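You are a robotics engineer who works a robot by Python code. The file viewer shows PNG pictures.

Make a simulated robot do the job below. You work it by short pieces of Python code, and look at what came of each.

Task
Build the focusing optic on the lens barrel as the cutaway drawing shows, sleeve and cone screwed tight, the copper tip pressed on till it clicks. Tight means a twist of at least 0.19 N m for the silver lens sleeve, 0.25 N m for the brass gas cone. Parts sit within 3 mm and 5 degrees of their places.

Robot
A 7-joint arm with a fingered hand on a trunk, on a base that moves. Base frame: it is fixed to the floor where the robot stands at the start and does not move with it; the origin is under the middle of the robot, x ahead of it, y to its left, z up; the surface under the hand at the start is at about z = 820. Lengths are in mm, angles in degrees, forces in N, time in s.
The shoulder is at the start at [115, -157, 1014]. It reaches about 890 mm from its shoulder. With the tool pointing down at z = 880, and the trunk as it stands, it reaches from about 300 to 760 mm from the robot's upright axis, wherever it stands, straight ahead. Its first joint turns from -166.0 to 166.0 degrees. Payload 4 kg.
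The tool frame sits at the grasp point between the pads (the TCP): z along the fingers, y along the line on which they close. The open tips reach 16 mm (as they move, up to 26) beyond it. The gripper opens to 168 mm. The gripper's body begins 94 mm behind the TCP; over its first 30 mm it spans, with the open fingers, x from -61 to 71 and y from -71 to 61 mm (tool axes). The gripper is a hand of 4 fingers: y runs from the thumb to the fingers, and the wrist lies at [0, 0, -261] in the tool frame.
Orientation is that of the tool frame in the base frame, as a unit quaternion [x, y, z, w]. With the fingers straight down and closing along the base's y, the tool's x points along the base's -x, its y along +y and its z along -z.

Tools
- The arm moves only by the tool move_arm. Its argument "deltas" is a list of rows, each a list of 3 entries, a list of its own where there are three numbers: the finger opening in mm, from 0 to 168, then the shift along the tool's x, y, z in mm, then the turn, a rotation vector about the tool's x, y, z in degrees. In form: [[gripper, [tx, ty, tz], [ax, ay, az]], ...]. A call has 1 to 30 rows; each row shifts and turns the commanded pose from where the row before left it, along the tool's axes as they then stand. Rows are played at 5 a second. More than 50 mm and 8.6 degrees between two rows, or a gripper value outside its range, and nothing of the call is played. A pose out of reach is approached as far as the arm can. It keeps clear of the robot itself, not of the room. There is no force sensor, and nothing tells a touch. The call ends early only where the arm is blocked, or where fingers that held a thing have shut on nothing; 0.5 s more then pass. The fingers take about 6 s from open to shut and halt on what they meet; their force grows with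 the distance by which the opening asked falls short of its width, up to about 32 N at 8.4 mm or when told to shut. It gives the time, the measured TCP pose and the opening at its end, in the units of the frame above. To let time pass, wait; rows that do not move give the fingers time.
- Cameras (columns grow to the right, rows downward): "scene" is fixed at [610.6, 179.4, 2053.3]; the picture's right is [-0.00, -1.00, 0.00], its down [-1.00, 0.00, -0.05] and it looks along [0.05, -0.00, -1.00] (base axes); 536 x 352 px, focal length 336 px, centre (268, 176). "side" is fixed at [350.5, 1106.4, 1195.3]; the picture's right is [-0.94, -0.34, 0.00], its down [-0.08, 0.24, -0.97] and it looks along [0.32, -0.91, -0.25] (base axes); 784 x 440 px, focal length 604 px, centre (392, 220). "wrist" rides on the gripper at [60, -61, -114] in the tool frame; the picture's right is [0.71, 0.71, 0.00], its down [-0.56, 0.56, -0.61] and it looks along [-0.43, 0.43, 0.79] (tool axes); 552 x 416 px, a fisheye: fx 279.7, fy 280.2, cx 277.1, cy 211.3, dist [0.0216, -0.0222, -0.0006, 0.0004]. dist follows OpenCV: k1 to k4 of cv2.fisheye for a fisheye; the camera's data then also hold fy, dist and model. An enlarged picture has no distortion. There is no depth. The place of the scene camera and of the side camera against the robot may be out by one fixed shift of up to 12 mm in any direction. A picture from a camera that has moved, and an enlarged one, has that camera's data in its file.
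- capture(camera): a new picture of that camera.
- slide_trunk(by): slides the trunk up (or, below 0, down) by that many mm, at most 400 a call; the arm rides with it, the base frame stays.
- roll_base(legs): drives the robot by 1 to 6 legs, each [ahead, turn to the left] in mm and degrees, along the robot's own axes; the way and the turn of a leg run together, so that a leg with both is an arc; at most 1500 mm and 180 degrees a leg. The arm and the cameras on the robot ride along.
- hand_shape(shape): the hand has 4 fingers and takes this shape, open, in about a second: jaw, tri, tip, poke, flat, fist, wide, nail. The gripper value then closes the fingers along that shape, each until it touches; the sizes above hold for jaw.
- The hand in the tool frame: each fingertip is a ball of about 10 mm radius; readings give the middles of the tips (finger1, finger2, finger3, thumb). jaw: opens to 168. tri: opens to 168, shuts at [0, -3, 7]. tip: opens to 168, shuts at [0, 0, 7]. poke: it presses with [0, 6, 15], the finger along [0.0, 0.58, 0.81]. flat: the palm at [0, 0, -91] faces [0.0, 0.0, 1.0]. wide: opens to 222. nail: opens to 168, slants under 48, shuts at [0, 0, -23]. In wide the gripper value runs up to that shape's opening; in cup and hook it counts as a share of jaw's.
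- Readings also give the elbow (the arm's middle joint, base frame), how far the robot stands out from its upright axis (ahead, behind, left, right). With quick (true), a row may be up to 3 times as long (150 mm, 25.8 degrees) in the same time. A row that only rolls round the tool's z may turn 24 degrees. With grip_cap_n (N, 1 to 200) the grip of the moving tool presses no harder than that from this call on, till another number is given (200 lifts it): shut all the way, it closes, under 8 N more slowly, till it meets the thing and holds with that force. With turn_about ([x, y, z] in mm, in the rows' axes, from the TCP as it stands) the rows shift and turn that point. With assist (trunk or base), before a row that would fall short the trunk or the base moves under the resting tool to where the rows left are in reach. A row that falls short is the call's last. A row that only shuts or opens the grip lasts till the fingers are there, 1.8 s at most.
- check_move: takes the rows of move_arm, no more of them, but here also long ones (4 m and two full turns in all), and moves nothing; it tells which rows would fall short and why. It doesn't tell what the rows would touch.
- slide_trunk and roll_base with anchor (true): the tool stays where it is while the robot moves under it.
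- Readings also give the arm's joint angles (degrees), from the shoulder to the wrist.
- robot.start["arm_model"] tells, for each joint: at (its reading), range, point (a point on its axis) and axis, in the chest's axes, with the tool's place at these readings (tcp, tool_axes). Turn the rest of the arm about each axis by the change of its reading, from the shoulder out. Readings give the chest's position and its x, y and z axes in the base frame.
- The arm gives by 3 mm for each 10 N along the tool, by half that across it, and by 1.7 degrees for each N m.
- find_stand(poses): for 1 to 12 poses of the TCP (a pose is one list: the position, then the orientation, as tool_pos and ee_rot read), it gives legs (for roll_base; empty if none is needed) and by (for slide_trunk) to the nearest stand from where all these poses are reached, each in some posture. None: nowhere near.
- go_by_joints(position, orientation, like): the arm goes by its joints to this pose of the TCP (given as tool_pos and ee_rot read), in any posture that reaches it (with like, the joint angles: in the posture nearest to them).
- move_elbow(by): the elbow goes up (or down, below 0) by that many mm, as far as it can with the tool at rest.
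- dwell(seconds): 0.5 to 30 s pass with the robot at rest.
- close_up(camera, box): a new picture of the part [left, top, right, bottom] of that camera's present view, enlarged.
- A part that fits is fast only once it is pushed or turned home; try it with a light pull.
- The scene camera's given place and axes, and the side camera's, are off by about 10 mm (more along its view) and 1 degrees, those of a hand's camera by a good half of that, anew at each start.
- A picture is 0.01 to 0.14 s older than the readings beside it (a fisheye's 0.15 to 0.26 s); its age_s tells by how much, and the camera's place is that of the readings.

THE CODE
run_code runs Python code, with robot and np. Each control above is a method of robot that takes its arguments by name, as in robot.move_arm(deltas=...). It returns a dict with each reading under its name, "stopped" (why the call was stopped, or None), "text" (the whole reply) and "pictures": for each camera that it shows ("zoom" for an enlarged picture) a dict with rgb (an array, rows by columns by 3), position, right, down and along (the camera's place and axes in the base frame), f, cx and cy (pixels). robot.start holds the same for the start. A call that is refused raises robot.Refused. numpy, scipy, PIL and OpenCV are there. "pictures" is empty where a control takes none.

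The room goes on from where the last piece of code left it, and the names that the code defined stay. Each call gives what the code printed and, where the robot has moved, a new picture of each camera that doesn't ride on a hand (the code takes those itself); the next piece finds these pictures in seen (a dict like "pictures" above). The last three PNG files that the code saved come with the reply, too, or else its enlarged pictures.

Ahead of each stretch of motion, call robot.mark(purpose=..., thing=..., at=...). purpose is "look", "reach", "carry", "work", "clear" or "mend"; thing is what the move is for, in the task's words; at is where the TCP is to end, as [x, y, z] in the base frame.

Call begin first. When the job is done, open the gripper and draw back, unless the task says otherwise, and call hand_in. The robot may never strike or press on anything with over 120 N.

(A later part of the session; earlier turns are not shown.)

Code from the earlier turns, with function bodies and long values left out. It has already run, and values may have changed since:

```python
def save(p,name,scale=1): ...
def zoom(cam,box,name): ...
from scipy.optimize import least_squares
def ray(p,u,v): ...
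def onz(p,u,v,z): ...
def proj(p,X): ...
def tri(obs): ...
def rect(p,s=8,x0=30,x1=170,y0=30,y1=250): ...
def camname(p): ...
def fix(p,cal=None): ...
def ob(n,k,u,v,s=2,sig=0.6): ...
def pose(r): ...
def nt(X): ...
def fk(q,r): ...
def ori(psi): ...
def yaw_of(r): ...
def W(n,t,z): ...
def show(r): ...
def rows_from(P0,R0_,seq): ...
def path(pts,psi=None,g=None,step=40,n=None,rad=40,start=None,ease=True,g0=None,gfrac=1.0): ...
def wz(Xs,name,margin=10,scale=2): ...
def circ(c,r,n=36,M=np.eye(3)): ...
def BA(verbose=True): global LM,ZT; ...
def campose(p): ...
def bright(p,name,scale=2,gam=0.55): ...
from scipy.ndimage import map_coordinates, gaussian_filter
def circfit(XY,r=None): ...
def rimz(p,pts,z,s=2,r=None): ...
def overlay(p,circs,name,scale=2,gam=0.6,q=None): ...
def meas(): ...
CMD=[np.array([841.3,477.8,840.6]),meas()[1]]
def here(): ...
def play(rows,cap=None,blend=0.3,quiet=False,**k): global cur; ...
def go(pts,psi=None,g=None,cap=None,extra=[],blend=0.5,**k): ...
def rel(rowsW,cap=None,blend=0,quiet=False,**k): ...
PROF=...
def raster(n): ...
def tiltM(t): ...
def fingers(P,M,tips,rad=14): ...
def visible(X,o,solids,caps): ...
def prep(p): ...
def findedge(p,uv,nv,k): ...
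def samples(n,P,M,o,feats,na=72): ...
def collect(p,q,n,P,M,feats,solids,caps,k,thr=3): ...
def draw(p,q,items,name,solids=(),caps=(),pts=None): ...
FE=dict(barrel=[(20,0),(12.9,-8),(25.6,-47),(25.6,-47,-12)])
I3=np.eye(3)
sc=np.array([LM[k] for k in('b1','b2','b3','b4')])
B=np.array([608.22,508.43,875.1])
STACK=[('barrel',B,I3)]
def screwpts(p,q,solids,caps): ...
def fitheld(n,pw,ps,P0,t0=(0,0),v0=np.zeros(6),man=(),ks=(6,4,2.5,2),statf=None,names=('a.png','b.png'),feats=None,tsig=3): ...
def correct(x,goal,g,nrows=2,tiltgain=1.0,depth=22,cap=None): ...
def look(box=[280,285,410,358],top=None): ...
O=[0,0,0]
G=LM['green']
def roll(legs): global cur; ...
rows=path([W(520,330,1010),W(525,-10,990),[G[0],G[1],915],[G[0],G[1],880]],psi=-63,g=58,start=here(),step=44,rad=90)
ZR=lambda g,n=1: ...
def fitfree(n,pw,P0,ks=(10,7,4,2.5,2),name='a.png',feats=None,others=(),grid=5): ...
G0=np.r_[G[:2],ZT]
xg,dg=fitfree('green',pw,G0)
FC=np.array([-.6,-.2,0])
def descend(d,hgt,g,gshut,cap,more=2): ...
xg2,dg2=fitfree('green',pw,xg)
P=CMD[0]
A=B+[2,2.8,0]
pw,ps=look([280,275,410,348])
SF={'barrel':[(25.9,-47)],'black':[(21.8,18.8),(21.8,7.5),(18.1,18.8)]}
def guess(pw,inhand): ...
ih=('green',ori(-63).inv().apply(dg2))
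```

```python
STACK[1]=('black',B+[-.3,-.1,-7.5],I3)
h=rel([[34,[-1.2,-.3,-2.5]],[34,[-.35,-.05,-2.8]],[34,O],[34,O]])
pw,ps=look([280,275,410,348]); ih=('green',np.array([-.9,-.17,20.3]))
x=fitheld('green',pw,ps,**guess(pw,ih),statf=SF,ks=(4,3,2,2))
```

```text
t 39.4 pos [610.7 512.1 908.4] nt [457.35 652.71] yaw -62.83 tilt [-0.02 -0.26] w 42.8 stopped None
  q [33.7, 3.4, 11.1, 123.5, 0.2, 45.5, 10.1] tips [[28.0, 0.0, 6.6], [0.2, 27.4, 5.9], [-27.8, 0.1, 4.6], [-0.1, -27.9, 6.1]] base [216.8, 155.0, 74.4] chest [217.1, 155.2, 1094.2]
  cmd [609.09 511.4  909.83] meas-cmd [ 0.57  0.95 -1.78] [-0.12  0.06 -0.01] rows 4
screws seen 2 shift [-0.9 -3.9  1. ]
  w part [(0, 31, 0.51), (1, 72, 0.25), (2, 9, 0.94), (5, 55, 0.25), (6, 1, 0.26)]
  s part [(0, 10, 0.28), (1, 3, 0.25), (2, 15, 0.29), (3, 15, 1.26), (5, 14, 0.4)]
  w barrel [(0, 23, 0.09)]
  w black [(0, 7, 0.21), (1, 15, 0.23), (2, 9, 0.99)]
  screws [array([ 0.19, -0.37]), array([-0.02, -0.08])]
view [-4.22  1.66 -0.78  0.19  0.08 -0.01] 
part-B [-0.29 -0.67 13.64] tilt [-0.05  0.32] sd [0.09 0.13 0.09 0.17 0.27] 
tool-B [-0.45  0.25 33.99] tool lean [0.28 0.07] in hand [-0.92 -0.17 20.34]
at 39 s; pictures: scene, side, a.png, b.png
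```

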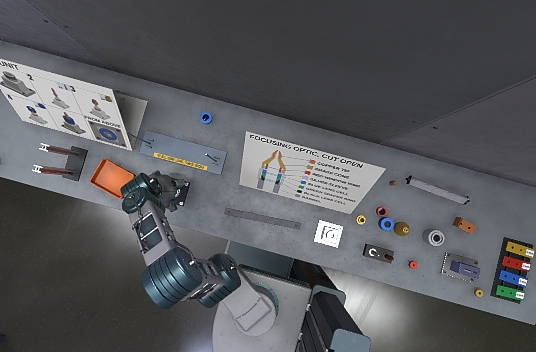

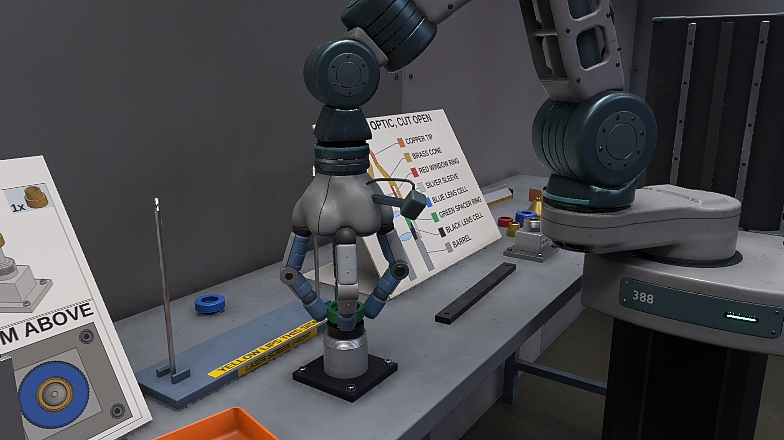

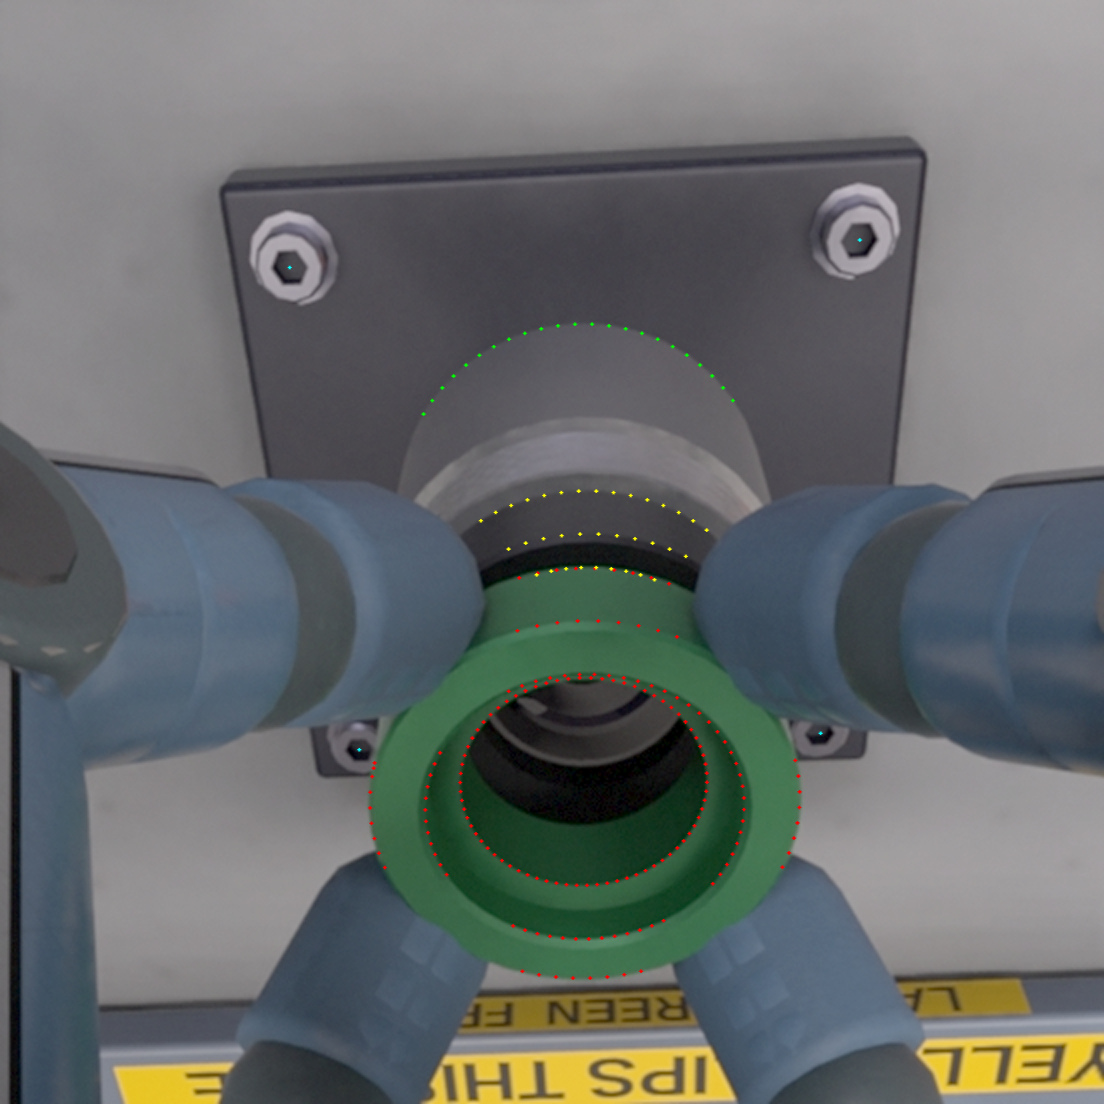

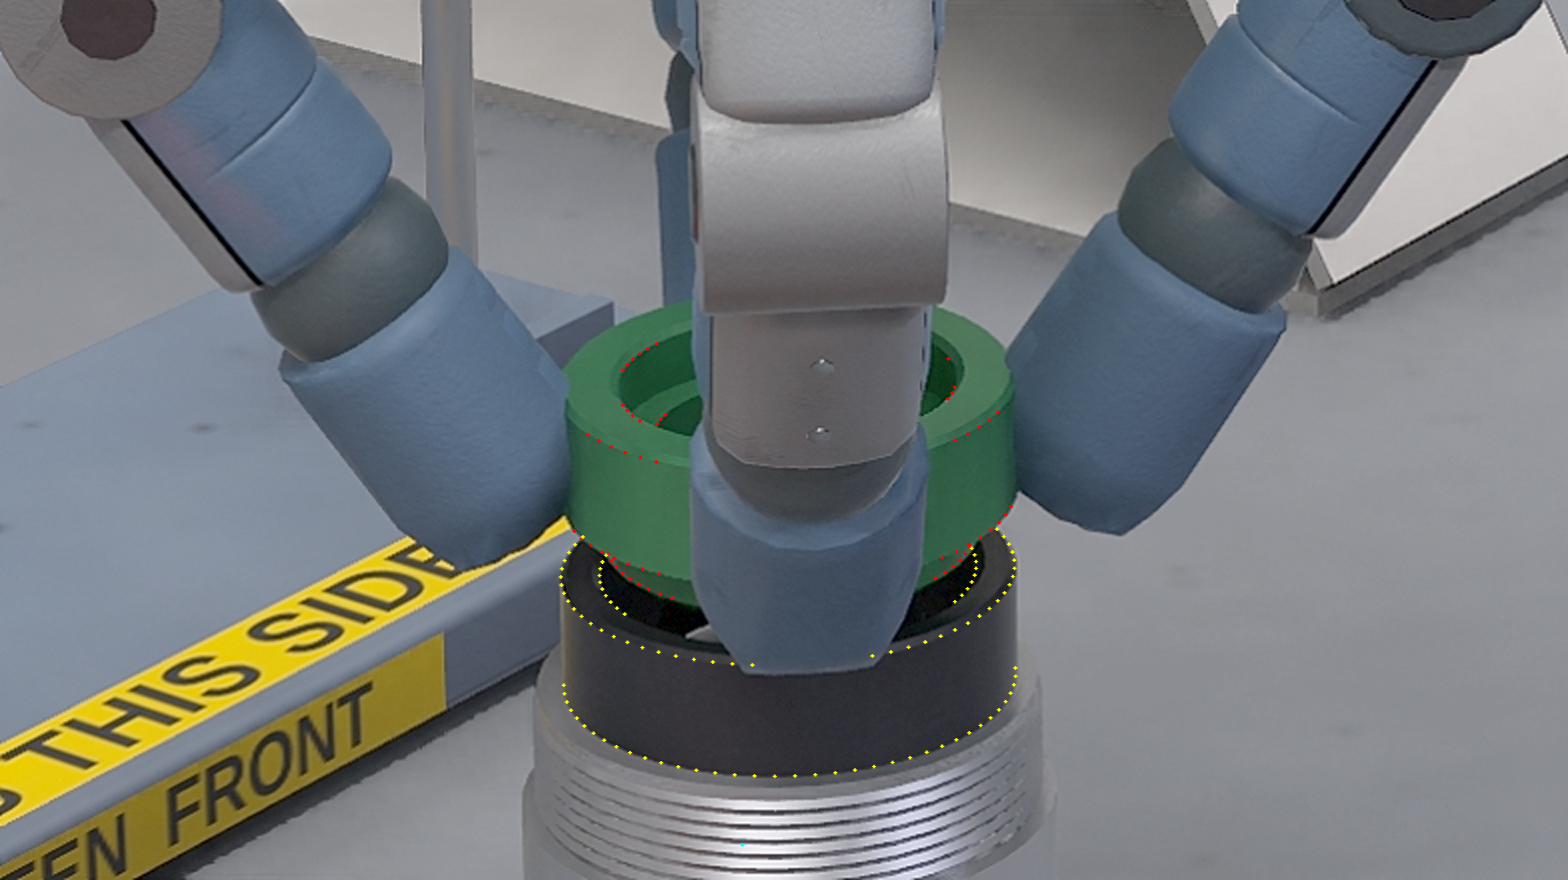

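```python
h=rel([[34,[0,.55,-1]]]+[[34,[0,0,-2.4]]]*3+[[34,O]]*2)
pw,ps=look([280,275,410,348])
x=fitheld('green',pw,ps,**guess(pw,ih),statf=SF,ks=(4,3,2,2))
```

```text
t 40.6 pos [609.8 512.  901.3] nt [456.51 652.38] yaw -62.83 tilt [-0.02 -0.26] w 42.8 stopped None
  q [33.6, 3.5, 12.3, 123.8, 0.2, 44.0, 10.1] tips [[28.0, 0.0, 6.6], [0.2, 27.4, 5.9], [-27.8, 0.1, 4.6], [-0.1, -27.9, 6.1]] base [216.8, 155.0, 74.4] chest [217.0, 155.1, 1094.2]
  cmd [609.09 511.95 901.63] meas-cmd [ 1.29 -0.   -1.1 ] [-0.09 -0.04  0.04] rows 6
screws seen 2 shift [-3.3 -2.4  2. ]
  w part [(0, 32, 0.27), (1, 72, 0.26), (2, 9, 0.45), (5, 57, 0.27), (6, 2, 0.29)]
  s part [(0, 11, 0.23), (1, 4, 0.25), (2, 15, 0.26), (5, 14, 0.01)]
  w barrel [(0, 23, 0.03)]
  w black [(0, 9, 0.53), (1, 12, 0.72)]
  screws [array([-0.16, -0.22]), array([ 0.29, -0.12])]
view [-3.34 -0.34 -2.72  0.11 -0.03  0.  ] 
part-B [-0.25  0.03  6.38] tilt [-0.13  0.3 ] sd [0.1  0.13 0.1  0.17 0.26] 
tool-B [-0.38  0.88 26.45] tool lean [0.04 0.12] in hand [-0.79 -0.25 20.07]
at 41 s; pictures: scene, side, a.png, b.png
```

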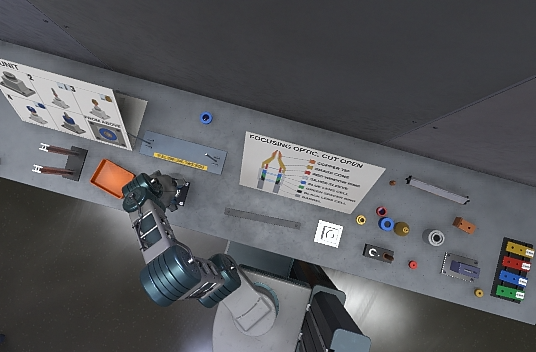

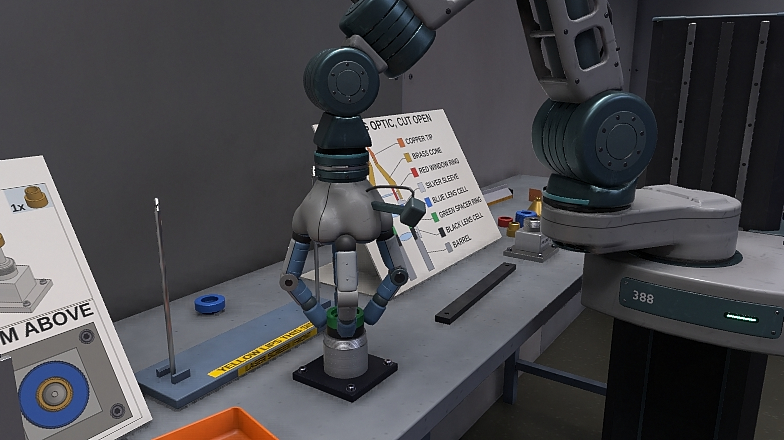

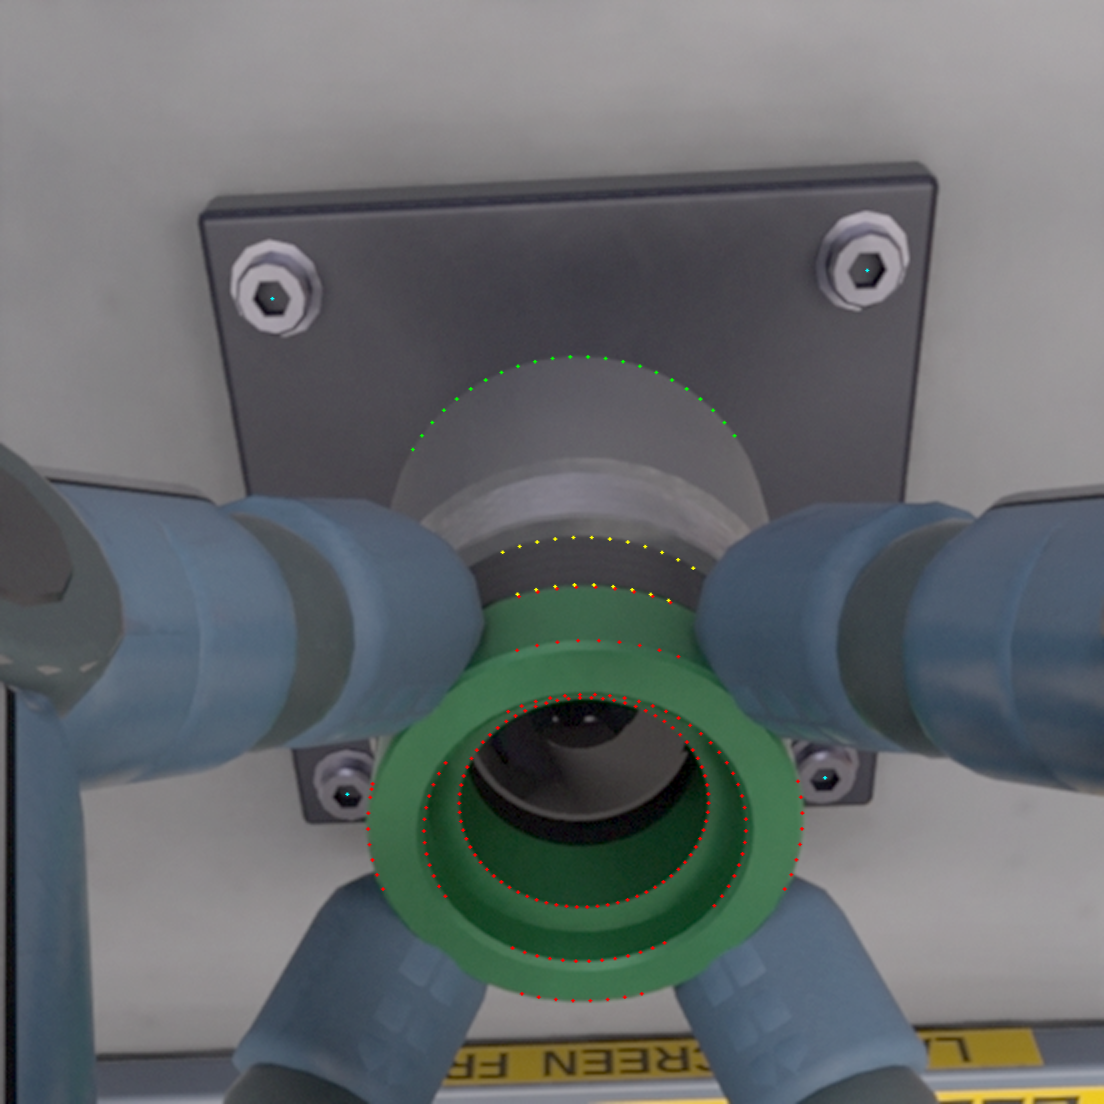

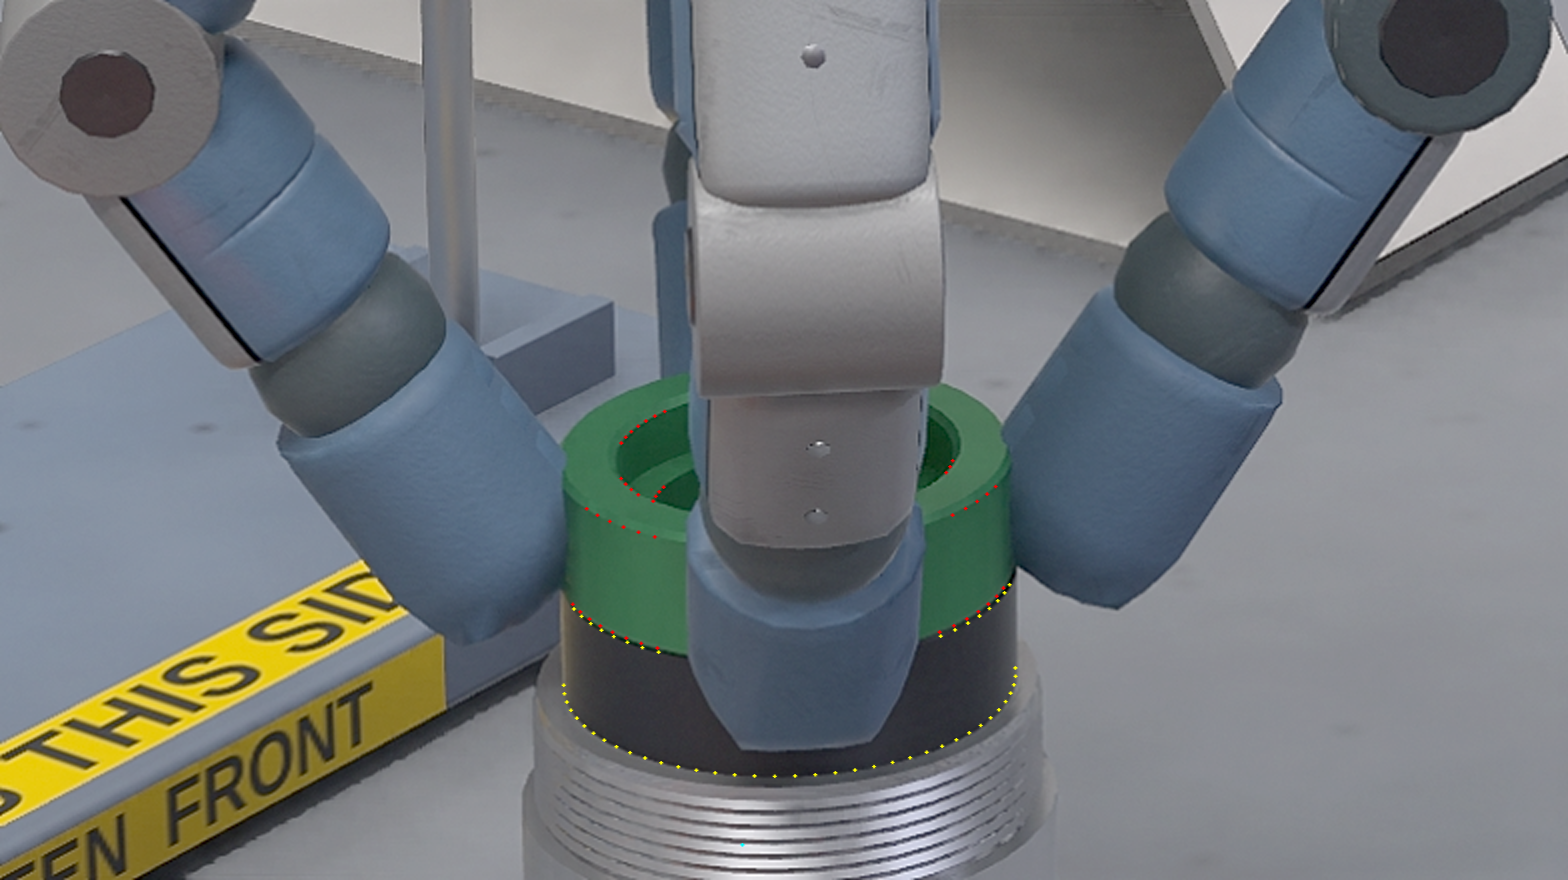

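```python
STACK.append(('green',B+[-.25,0,6.45],I3))
robot.mark(purpose='clear',thing='green spacer ring',at=[609,511,932])
h=rel([[58,O],[58,[0,0,4]],[58,[0,0,12]],[58,[0,0,15]]],quiet=True)
U=LM['blue']+[1.5,1.5,0]
robot.mark(purpose='reach',thing='blue lens cell',at=[U[0],U[1],839])
rows=path([W(645,655,935),[U[0],U[1],895],[U[0],U[1],880]],psi=-60,g=58,start=here(),step=38,rad=60)
c=robot.check_move(deltas=rows+[[58,[0,0,42],O]])['text']; print(c)
if c.startswith('every'):
    h=play(rows+ZR(58),blend=.5)
    FE['blue']=[(21.8,16.8),(12.9,17.5),(21.8,5.5),(15.8,1),(15.8,1,5.5),(21.8,5.5,16.8)]
    PROF['blue'][2:4]=[(15.8,1),(15.8,5.5)]
    U0=np.r_[U[:2],ZT]
    pw=wz(np.vstack([circ(U,32),circ(U0,30)]),None)
    xu,du=fitfree('blue',pw,U0)
    ps=zoom('side',[280,285,410,358],'b.png'); draw(ps,fix(ps),[(m,P_,M_,FE[m]) for m,P_,M_ in STACK[1:]],'b.png',STACK)
```

```text
cmd [609.09 511.95 932.63] meas-cmd [ 0.1  -0.14 -1.06] [-0.   -0.   -0.02] rows 4
every row is in reach
fingertips at the last pose, as now bent (base frame): [[860.0, 435.0, 830.0], [912.0, 420.0, 830.0], [899.0, 367.0, 830.0], [846.0, 382.0, 830.0]]
t 45.1 pos [879.5 402.4 878.8] nt [745.38 616.32] yaw -60.26 tilt [-0.08  0.31] w 56.7 stopped None
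  q [53.6, 6.3, 52.8, 61.5, -0.6, 65.6, -14.6] tips [[38.8, 0.0, 7.0], [-0.4, 37.5, 6.7], [-38.8, -0.1, 7.3], [0.0, -37.5, 7.3]] base [216.8, 155.0, 74.4] chest [217.2, 155.1, 1094.2]
  cmd [878.68 401.07 880.  ] meas-cmd [ 0.03  0.66 -1.24] [ 0.32  0.06 -0.29] rows 12
part [879.59 401.34 815.72] d [ 0.9   0.27 -2.47] n 173 med 0.26 part-tool [  1.65   0.27 -62.99]
at 45 s; pictures: scene, side, a.png, b.png
```

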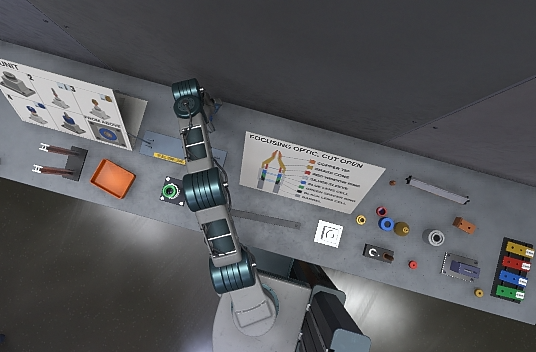

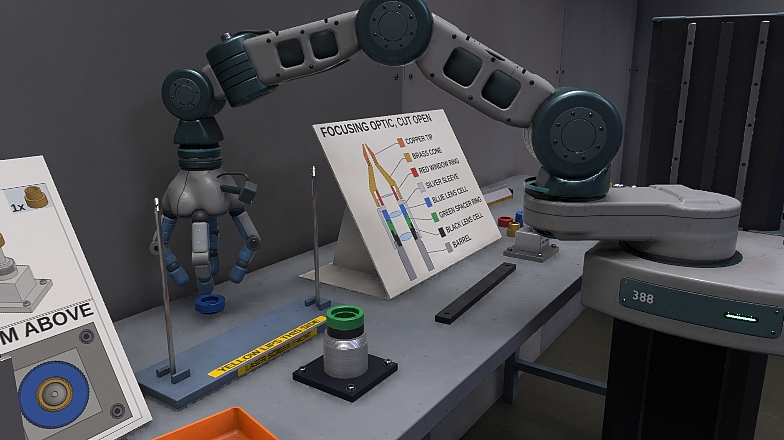

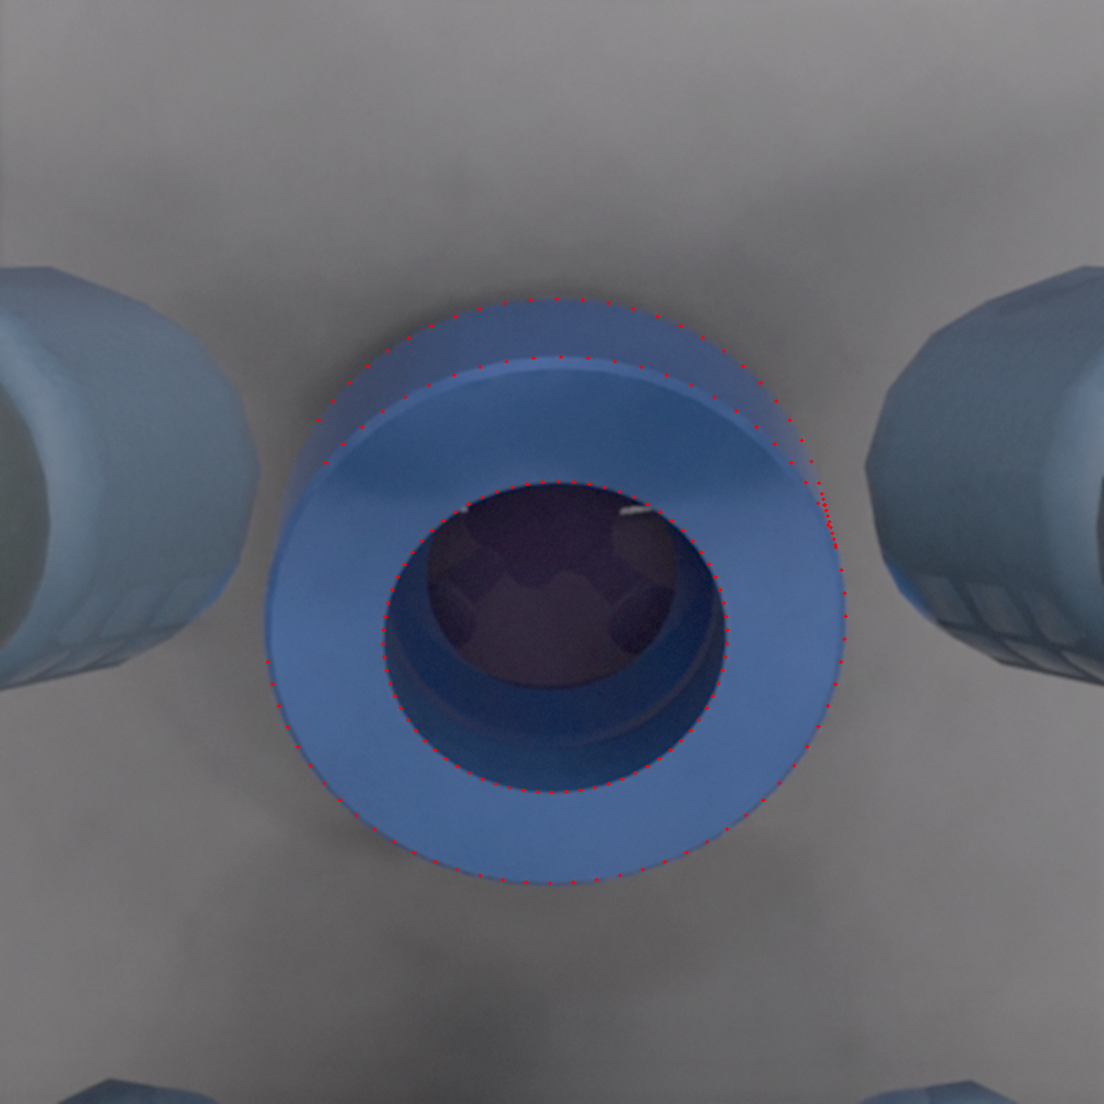

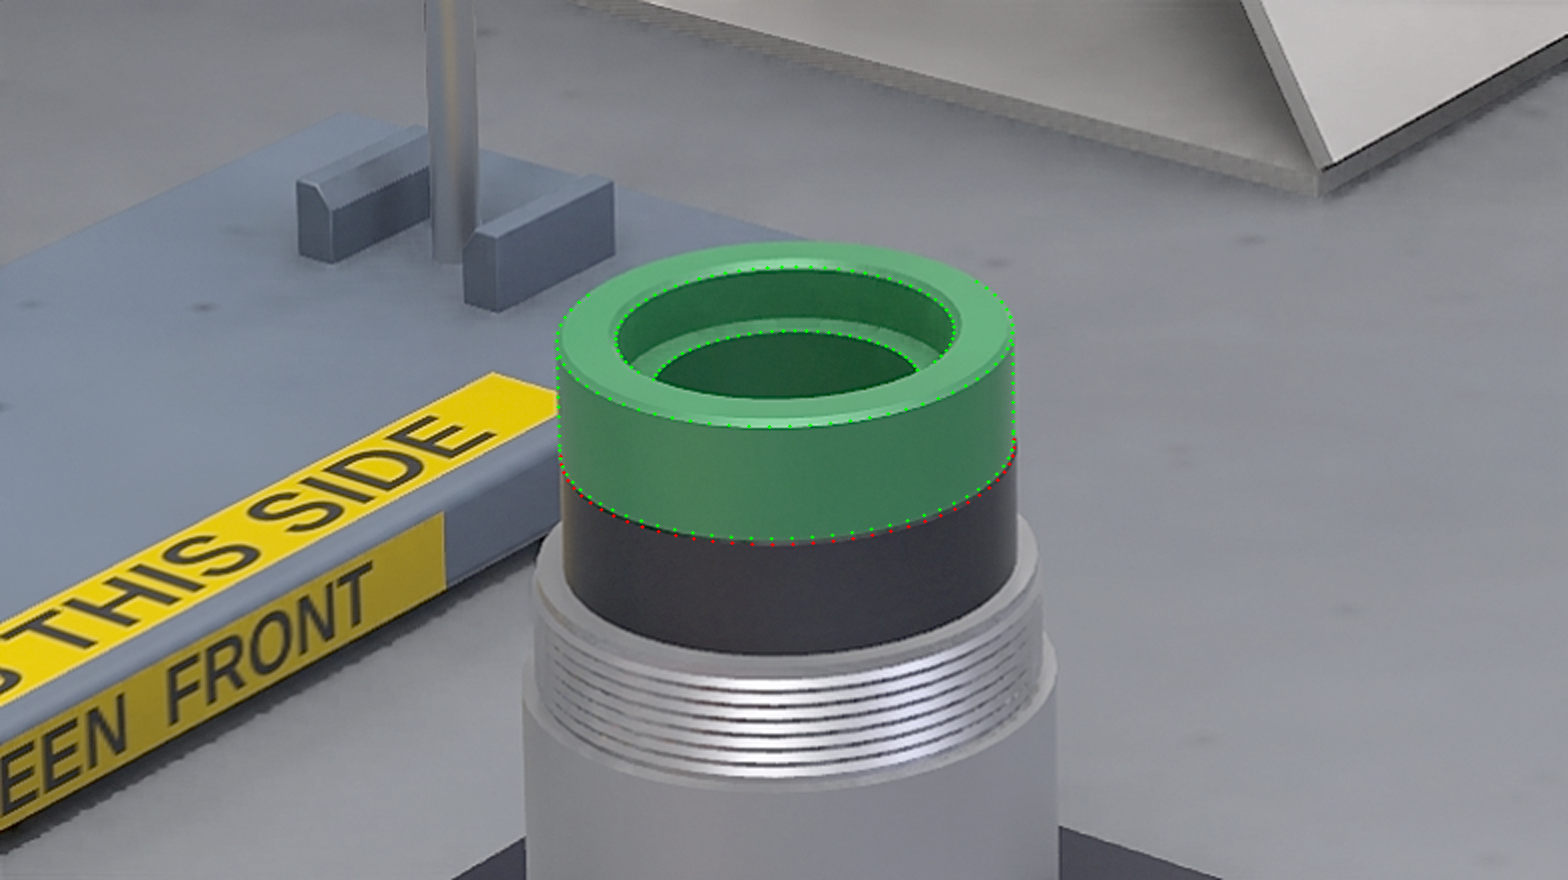

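```python
h=descend([1.25,.4,-62.2],20.2,58,34,14)
pw=wz(np.vstack([circ(U,34),circ(U0,30)]),None)
xu2,du2=fitfree('blue',pw,np.r_[xu[:2],817])
bright(zoom('side',[145,265,275,338],'b.png'),'b.png')
```

```text
t 47.0 pos [880.1 401.7 836.4] nt [746.14 615.8 ] yaw -60.26 tilt [0.02 0.26] w 47.5 stopped None
  q [53.4, 6.5, 57.3, 61.8, -0.5, 60.7, -14.8] tips [[28.6, -0.7, 5.2], [-0.5, 28.4, 5.3], [-29.0, -0.3, 4.9], [0.8, -29.3, 4.2]] base [216.8, 155.0, 74.4] chest [217.1, 155.1, 1094.2]
  cmd [879.83 402.42 837.38] meas-cmd [ 0.23 -0.75 -1.45] [ 0.08 -0.06 -0.12] rows 8
part [879.63 400.52 816.63] d [ 0.05 -0.82 -0.37] n 120 med 0.49 part-tool [ -0.37  -1.12 -18.84]
at 47 s; pictures: scene, side, a.png, b.png
```

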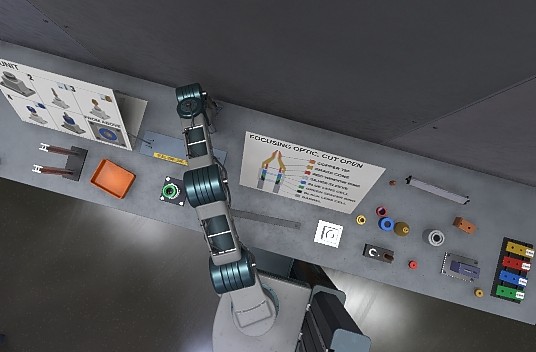

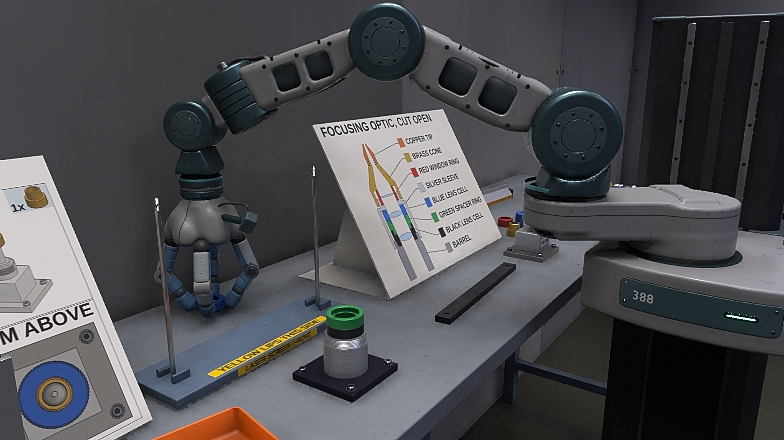

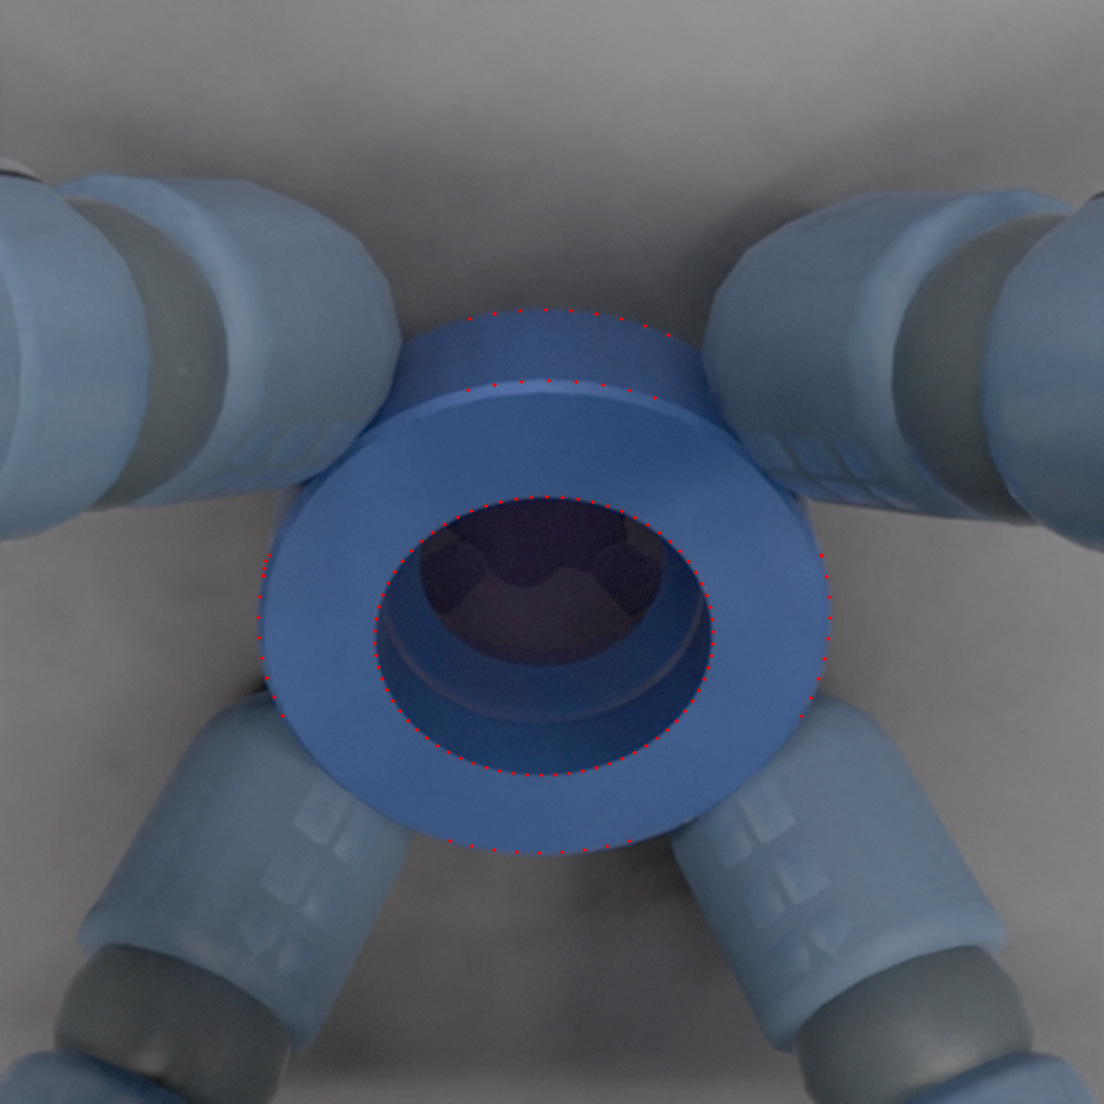

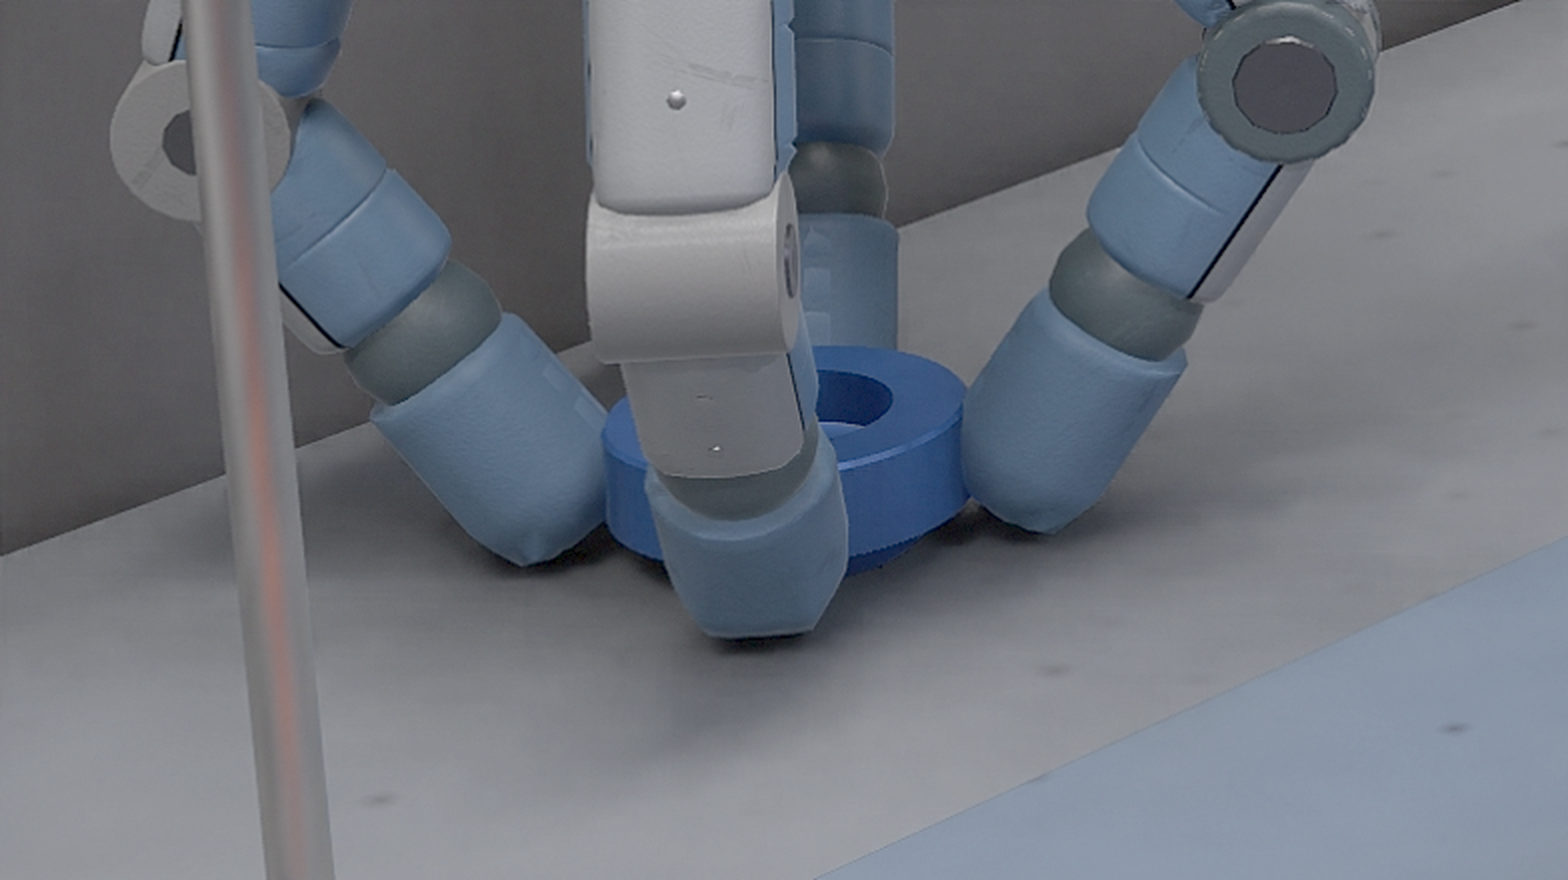

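```python
robot.mark(purpose='carry',thing='blue lens cell',at=[B[0],B[1],912.5])
P=CMD[0]; A=np.array([609.6,512.0,0])
h=go([[P[0],P[1],885],W(645,655,935),[A[0],A[1],948],[A[0],A[1],924]],psi=-63,g=34,step=36,rad=45,extra=ZR(34,2))
pw,ps=look([280,268,410,341]); ih=('blue',ori(-60).inv().apply(du2))
SF={'barrel':[(25.9,-47)],'black':[(21.8,7.5)],'green':[(21.8,16.8),(21.8,5.5),(16.2,16.8)]}
x=fitheld('blue',pw,ps,**guess(pw,ih),statf=SF,ks=(5,4,3,2,2))
```

```text
t 50.1 pos [609.6 511.6 923.6] nt [456.42 651.94] yaw -63.09 tilt [ 0.04 -0.16] w 46.9 stopped None
  q [34.2, 2.7, 9.1, 122.5, 0.1, 48.5, 10.5] tips [[28.6, -0.7, 5.2], [-0.5, 28.4, 5.3], [-29.0, -0.3, 4.9], [0.8, -29.3, 4.2]] base [216.8, 155.0, 74.4] chest [216.8, 155.2, 1093.5]
  cmd [609.6 512.  924. ] meas-cmd [ 0.29 -0.01 -0.94] [-0.11  0.05 -0.03] rows 15
screws seen 2 shift [-1.2 -3.6  1. ]
  w part [(0, 33, 0.29), (1, 72, 0.47), (2, 9, 0.74), (5, 5, 0.24)]
  s part [(0, 12, 0.24), (1, 14, 0.45), (2, 17, 0.23), (3, 8, 0.92)]
  w barrel [(0, 22, 0.03)]
  w black [(0, 18, 1.76)]
  w green [(0, 12, 0.6), (1, 5, 1.96), (2, 26, 1.23)]
  screws [array([ 0.45, -0.22]), array([-0.05,  0.48])]
view [-5.17 -0.96 -1.   -0.39  0.37  0.05] 
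part-B [-0.1  -1.05 29.18] tilt [0.24 0.11] sd [0.11 0.16 0.11 0.2  0.29] 
tool-B [ 0.12  0.11 48.27] tool lean [-0.32 -0.12] in hand [-0.91 -0.84 19.08]
at 50 s; pictures: scene, side, a.png, b.png
```

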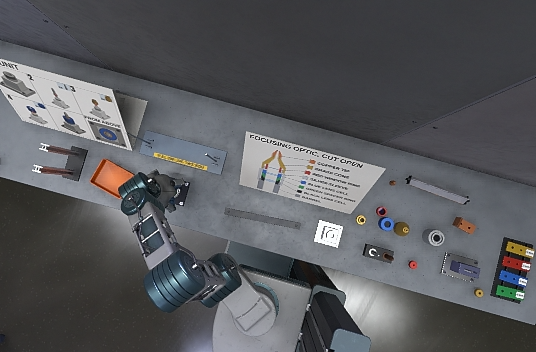

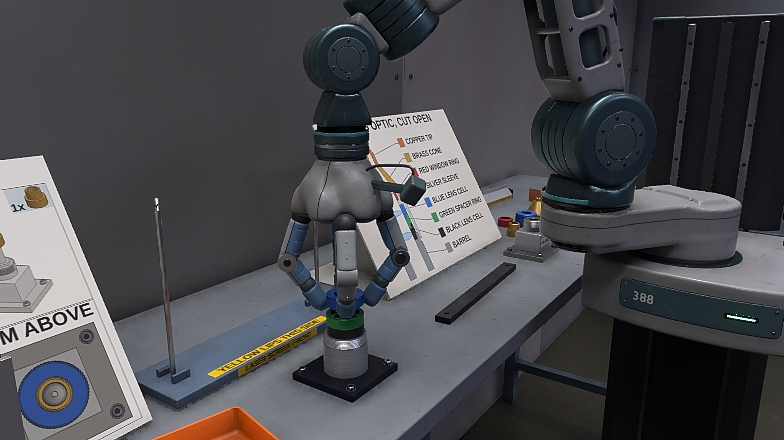

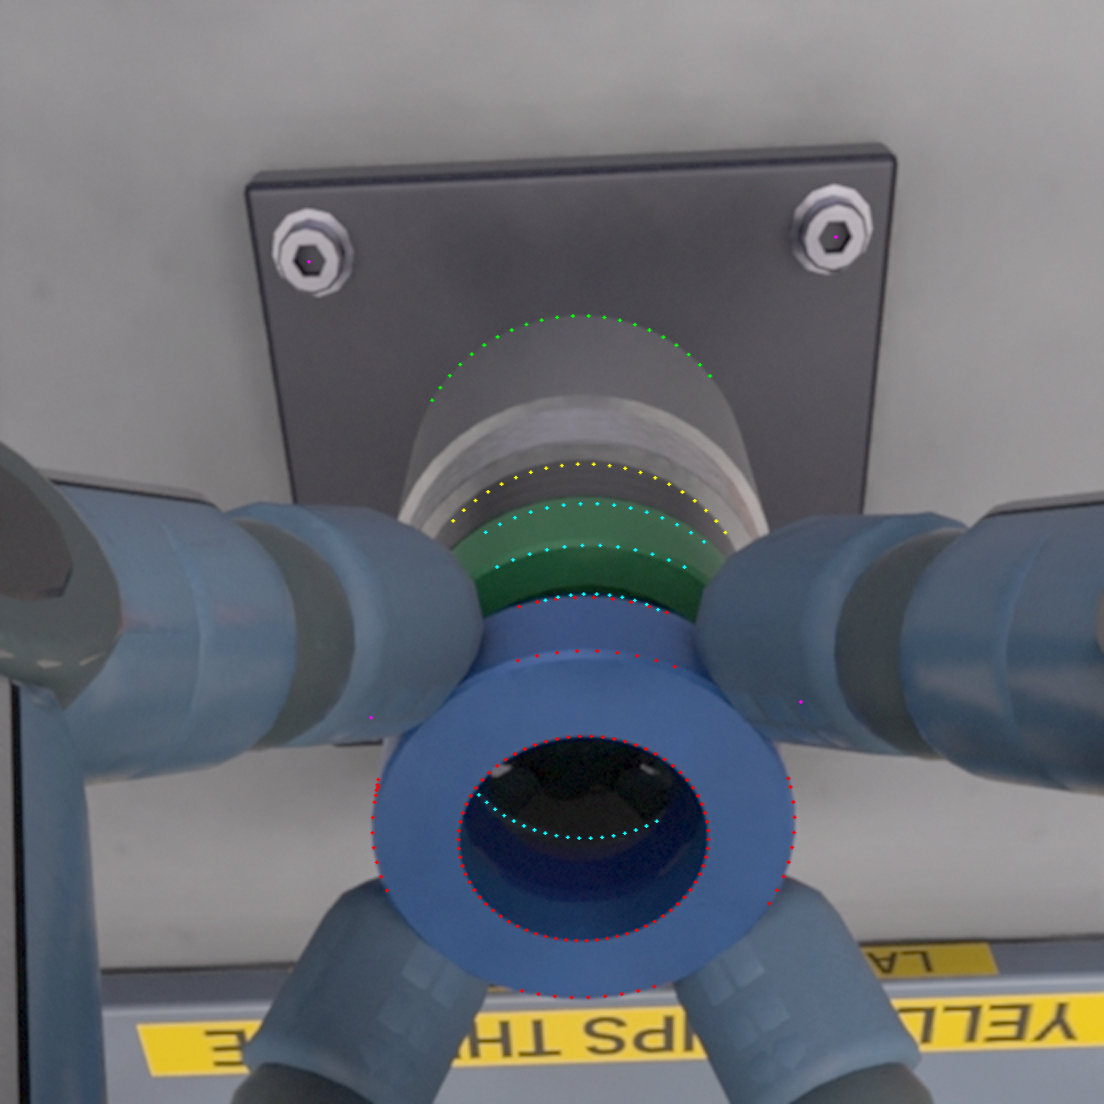

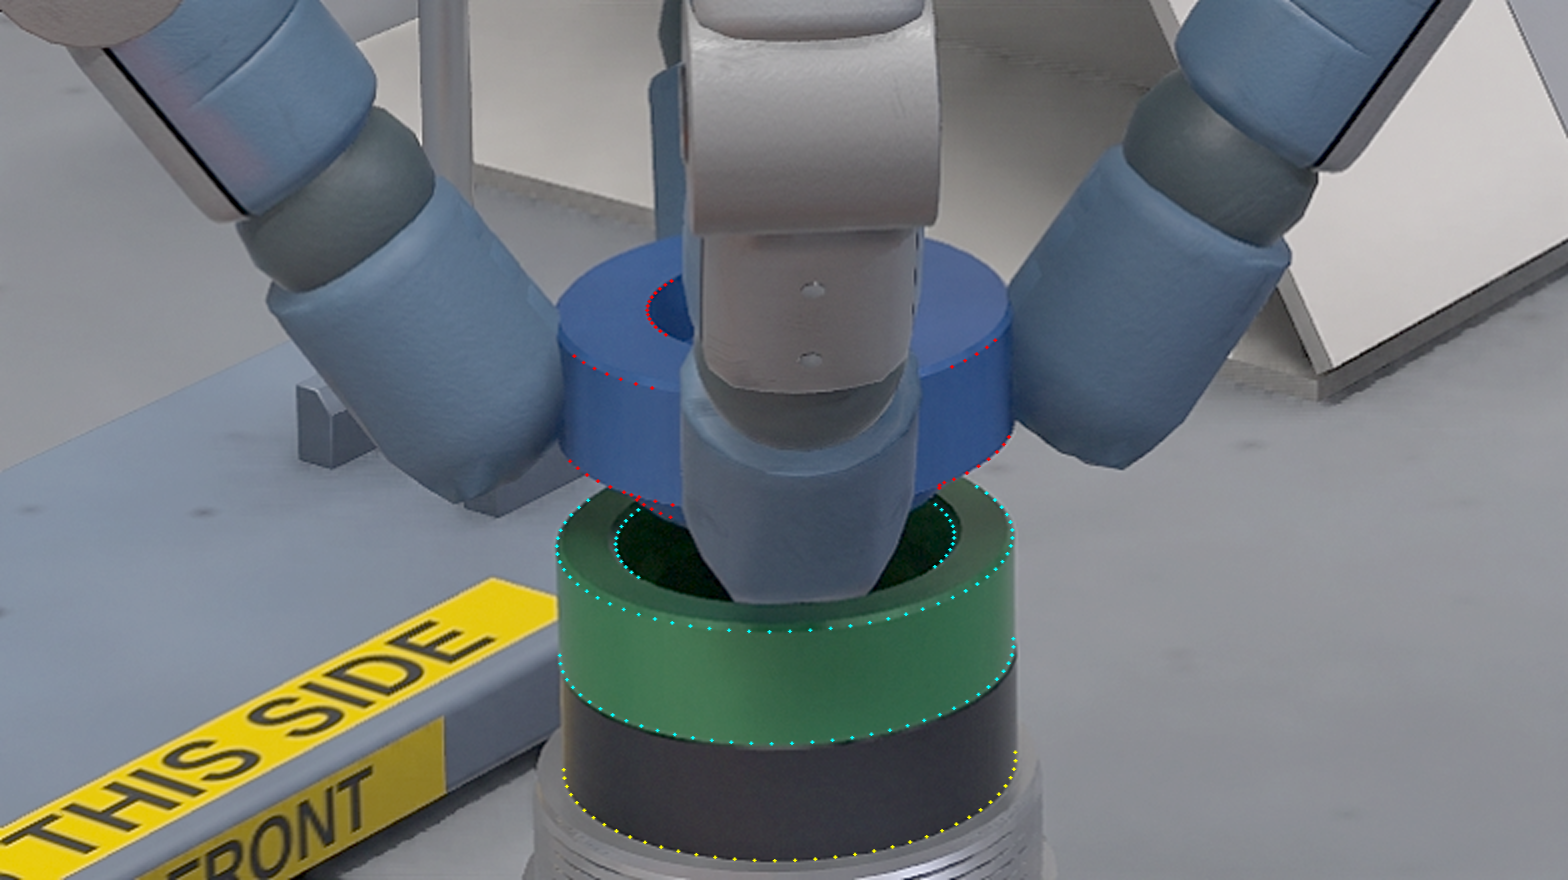

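```python
SF={'barrel':[(25.9,-47)],'black':[(21.8,7.5)],'green':[(21.8,5.5)]}
x=fitheld('blue',pw,ps,**guess(pw,ih),statf=SF,ks=(4,3,2,2))
```

```text
screws seen 2 shift [-1.2 -3.6  1. ]
  w part [(0, 34, 0.27), (1, 72, 0.49), (2, 9, 1.03), (5, 5, 0.27)]
  s part [(0, 12, 0.51), (1, 1, 1.78), (2, 9, 0.97), (3, 6, 0.62)]
  w barrel [(0, 21, 0.02)]
  w black [(0, 21, 0.02)]
  w green [(0, 17, 0.23)]
  screws [array([-0.26, -0.28]), array([0.27, 0.02])]
view [-3.97  1.27 -0.88  0.15  0.11 -0.12] 
part-B [ 0.63 -0.81 29.57] tilt [0.66 0.08] sd [0.14 0.15 0.12 0.25 0.34] 
tool-B [ 0.95  0.37 48.71] tool lean [0.29 0.01] in hand [-0.94 -0.74 19.15]
at 50 s; pictures: a.png, b.png
```

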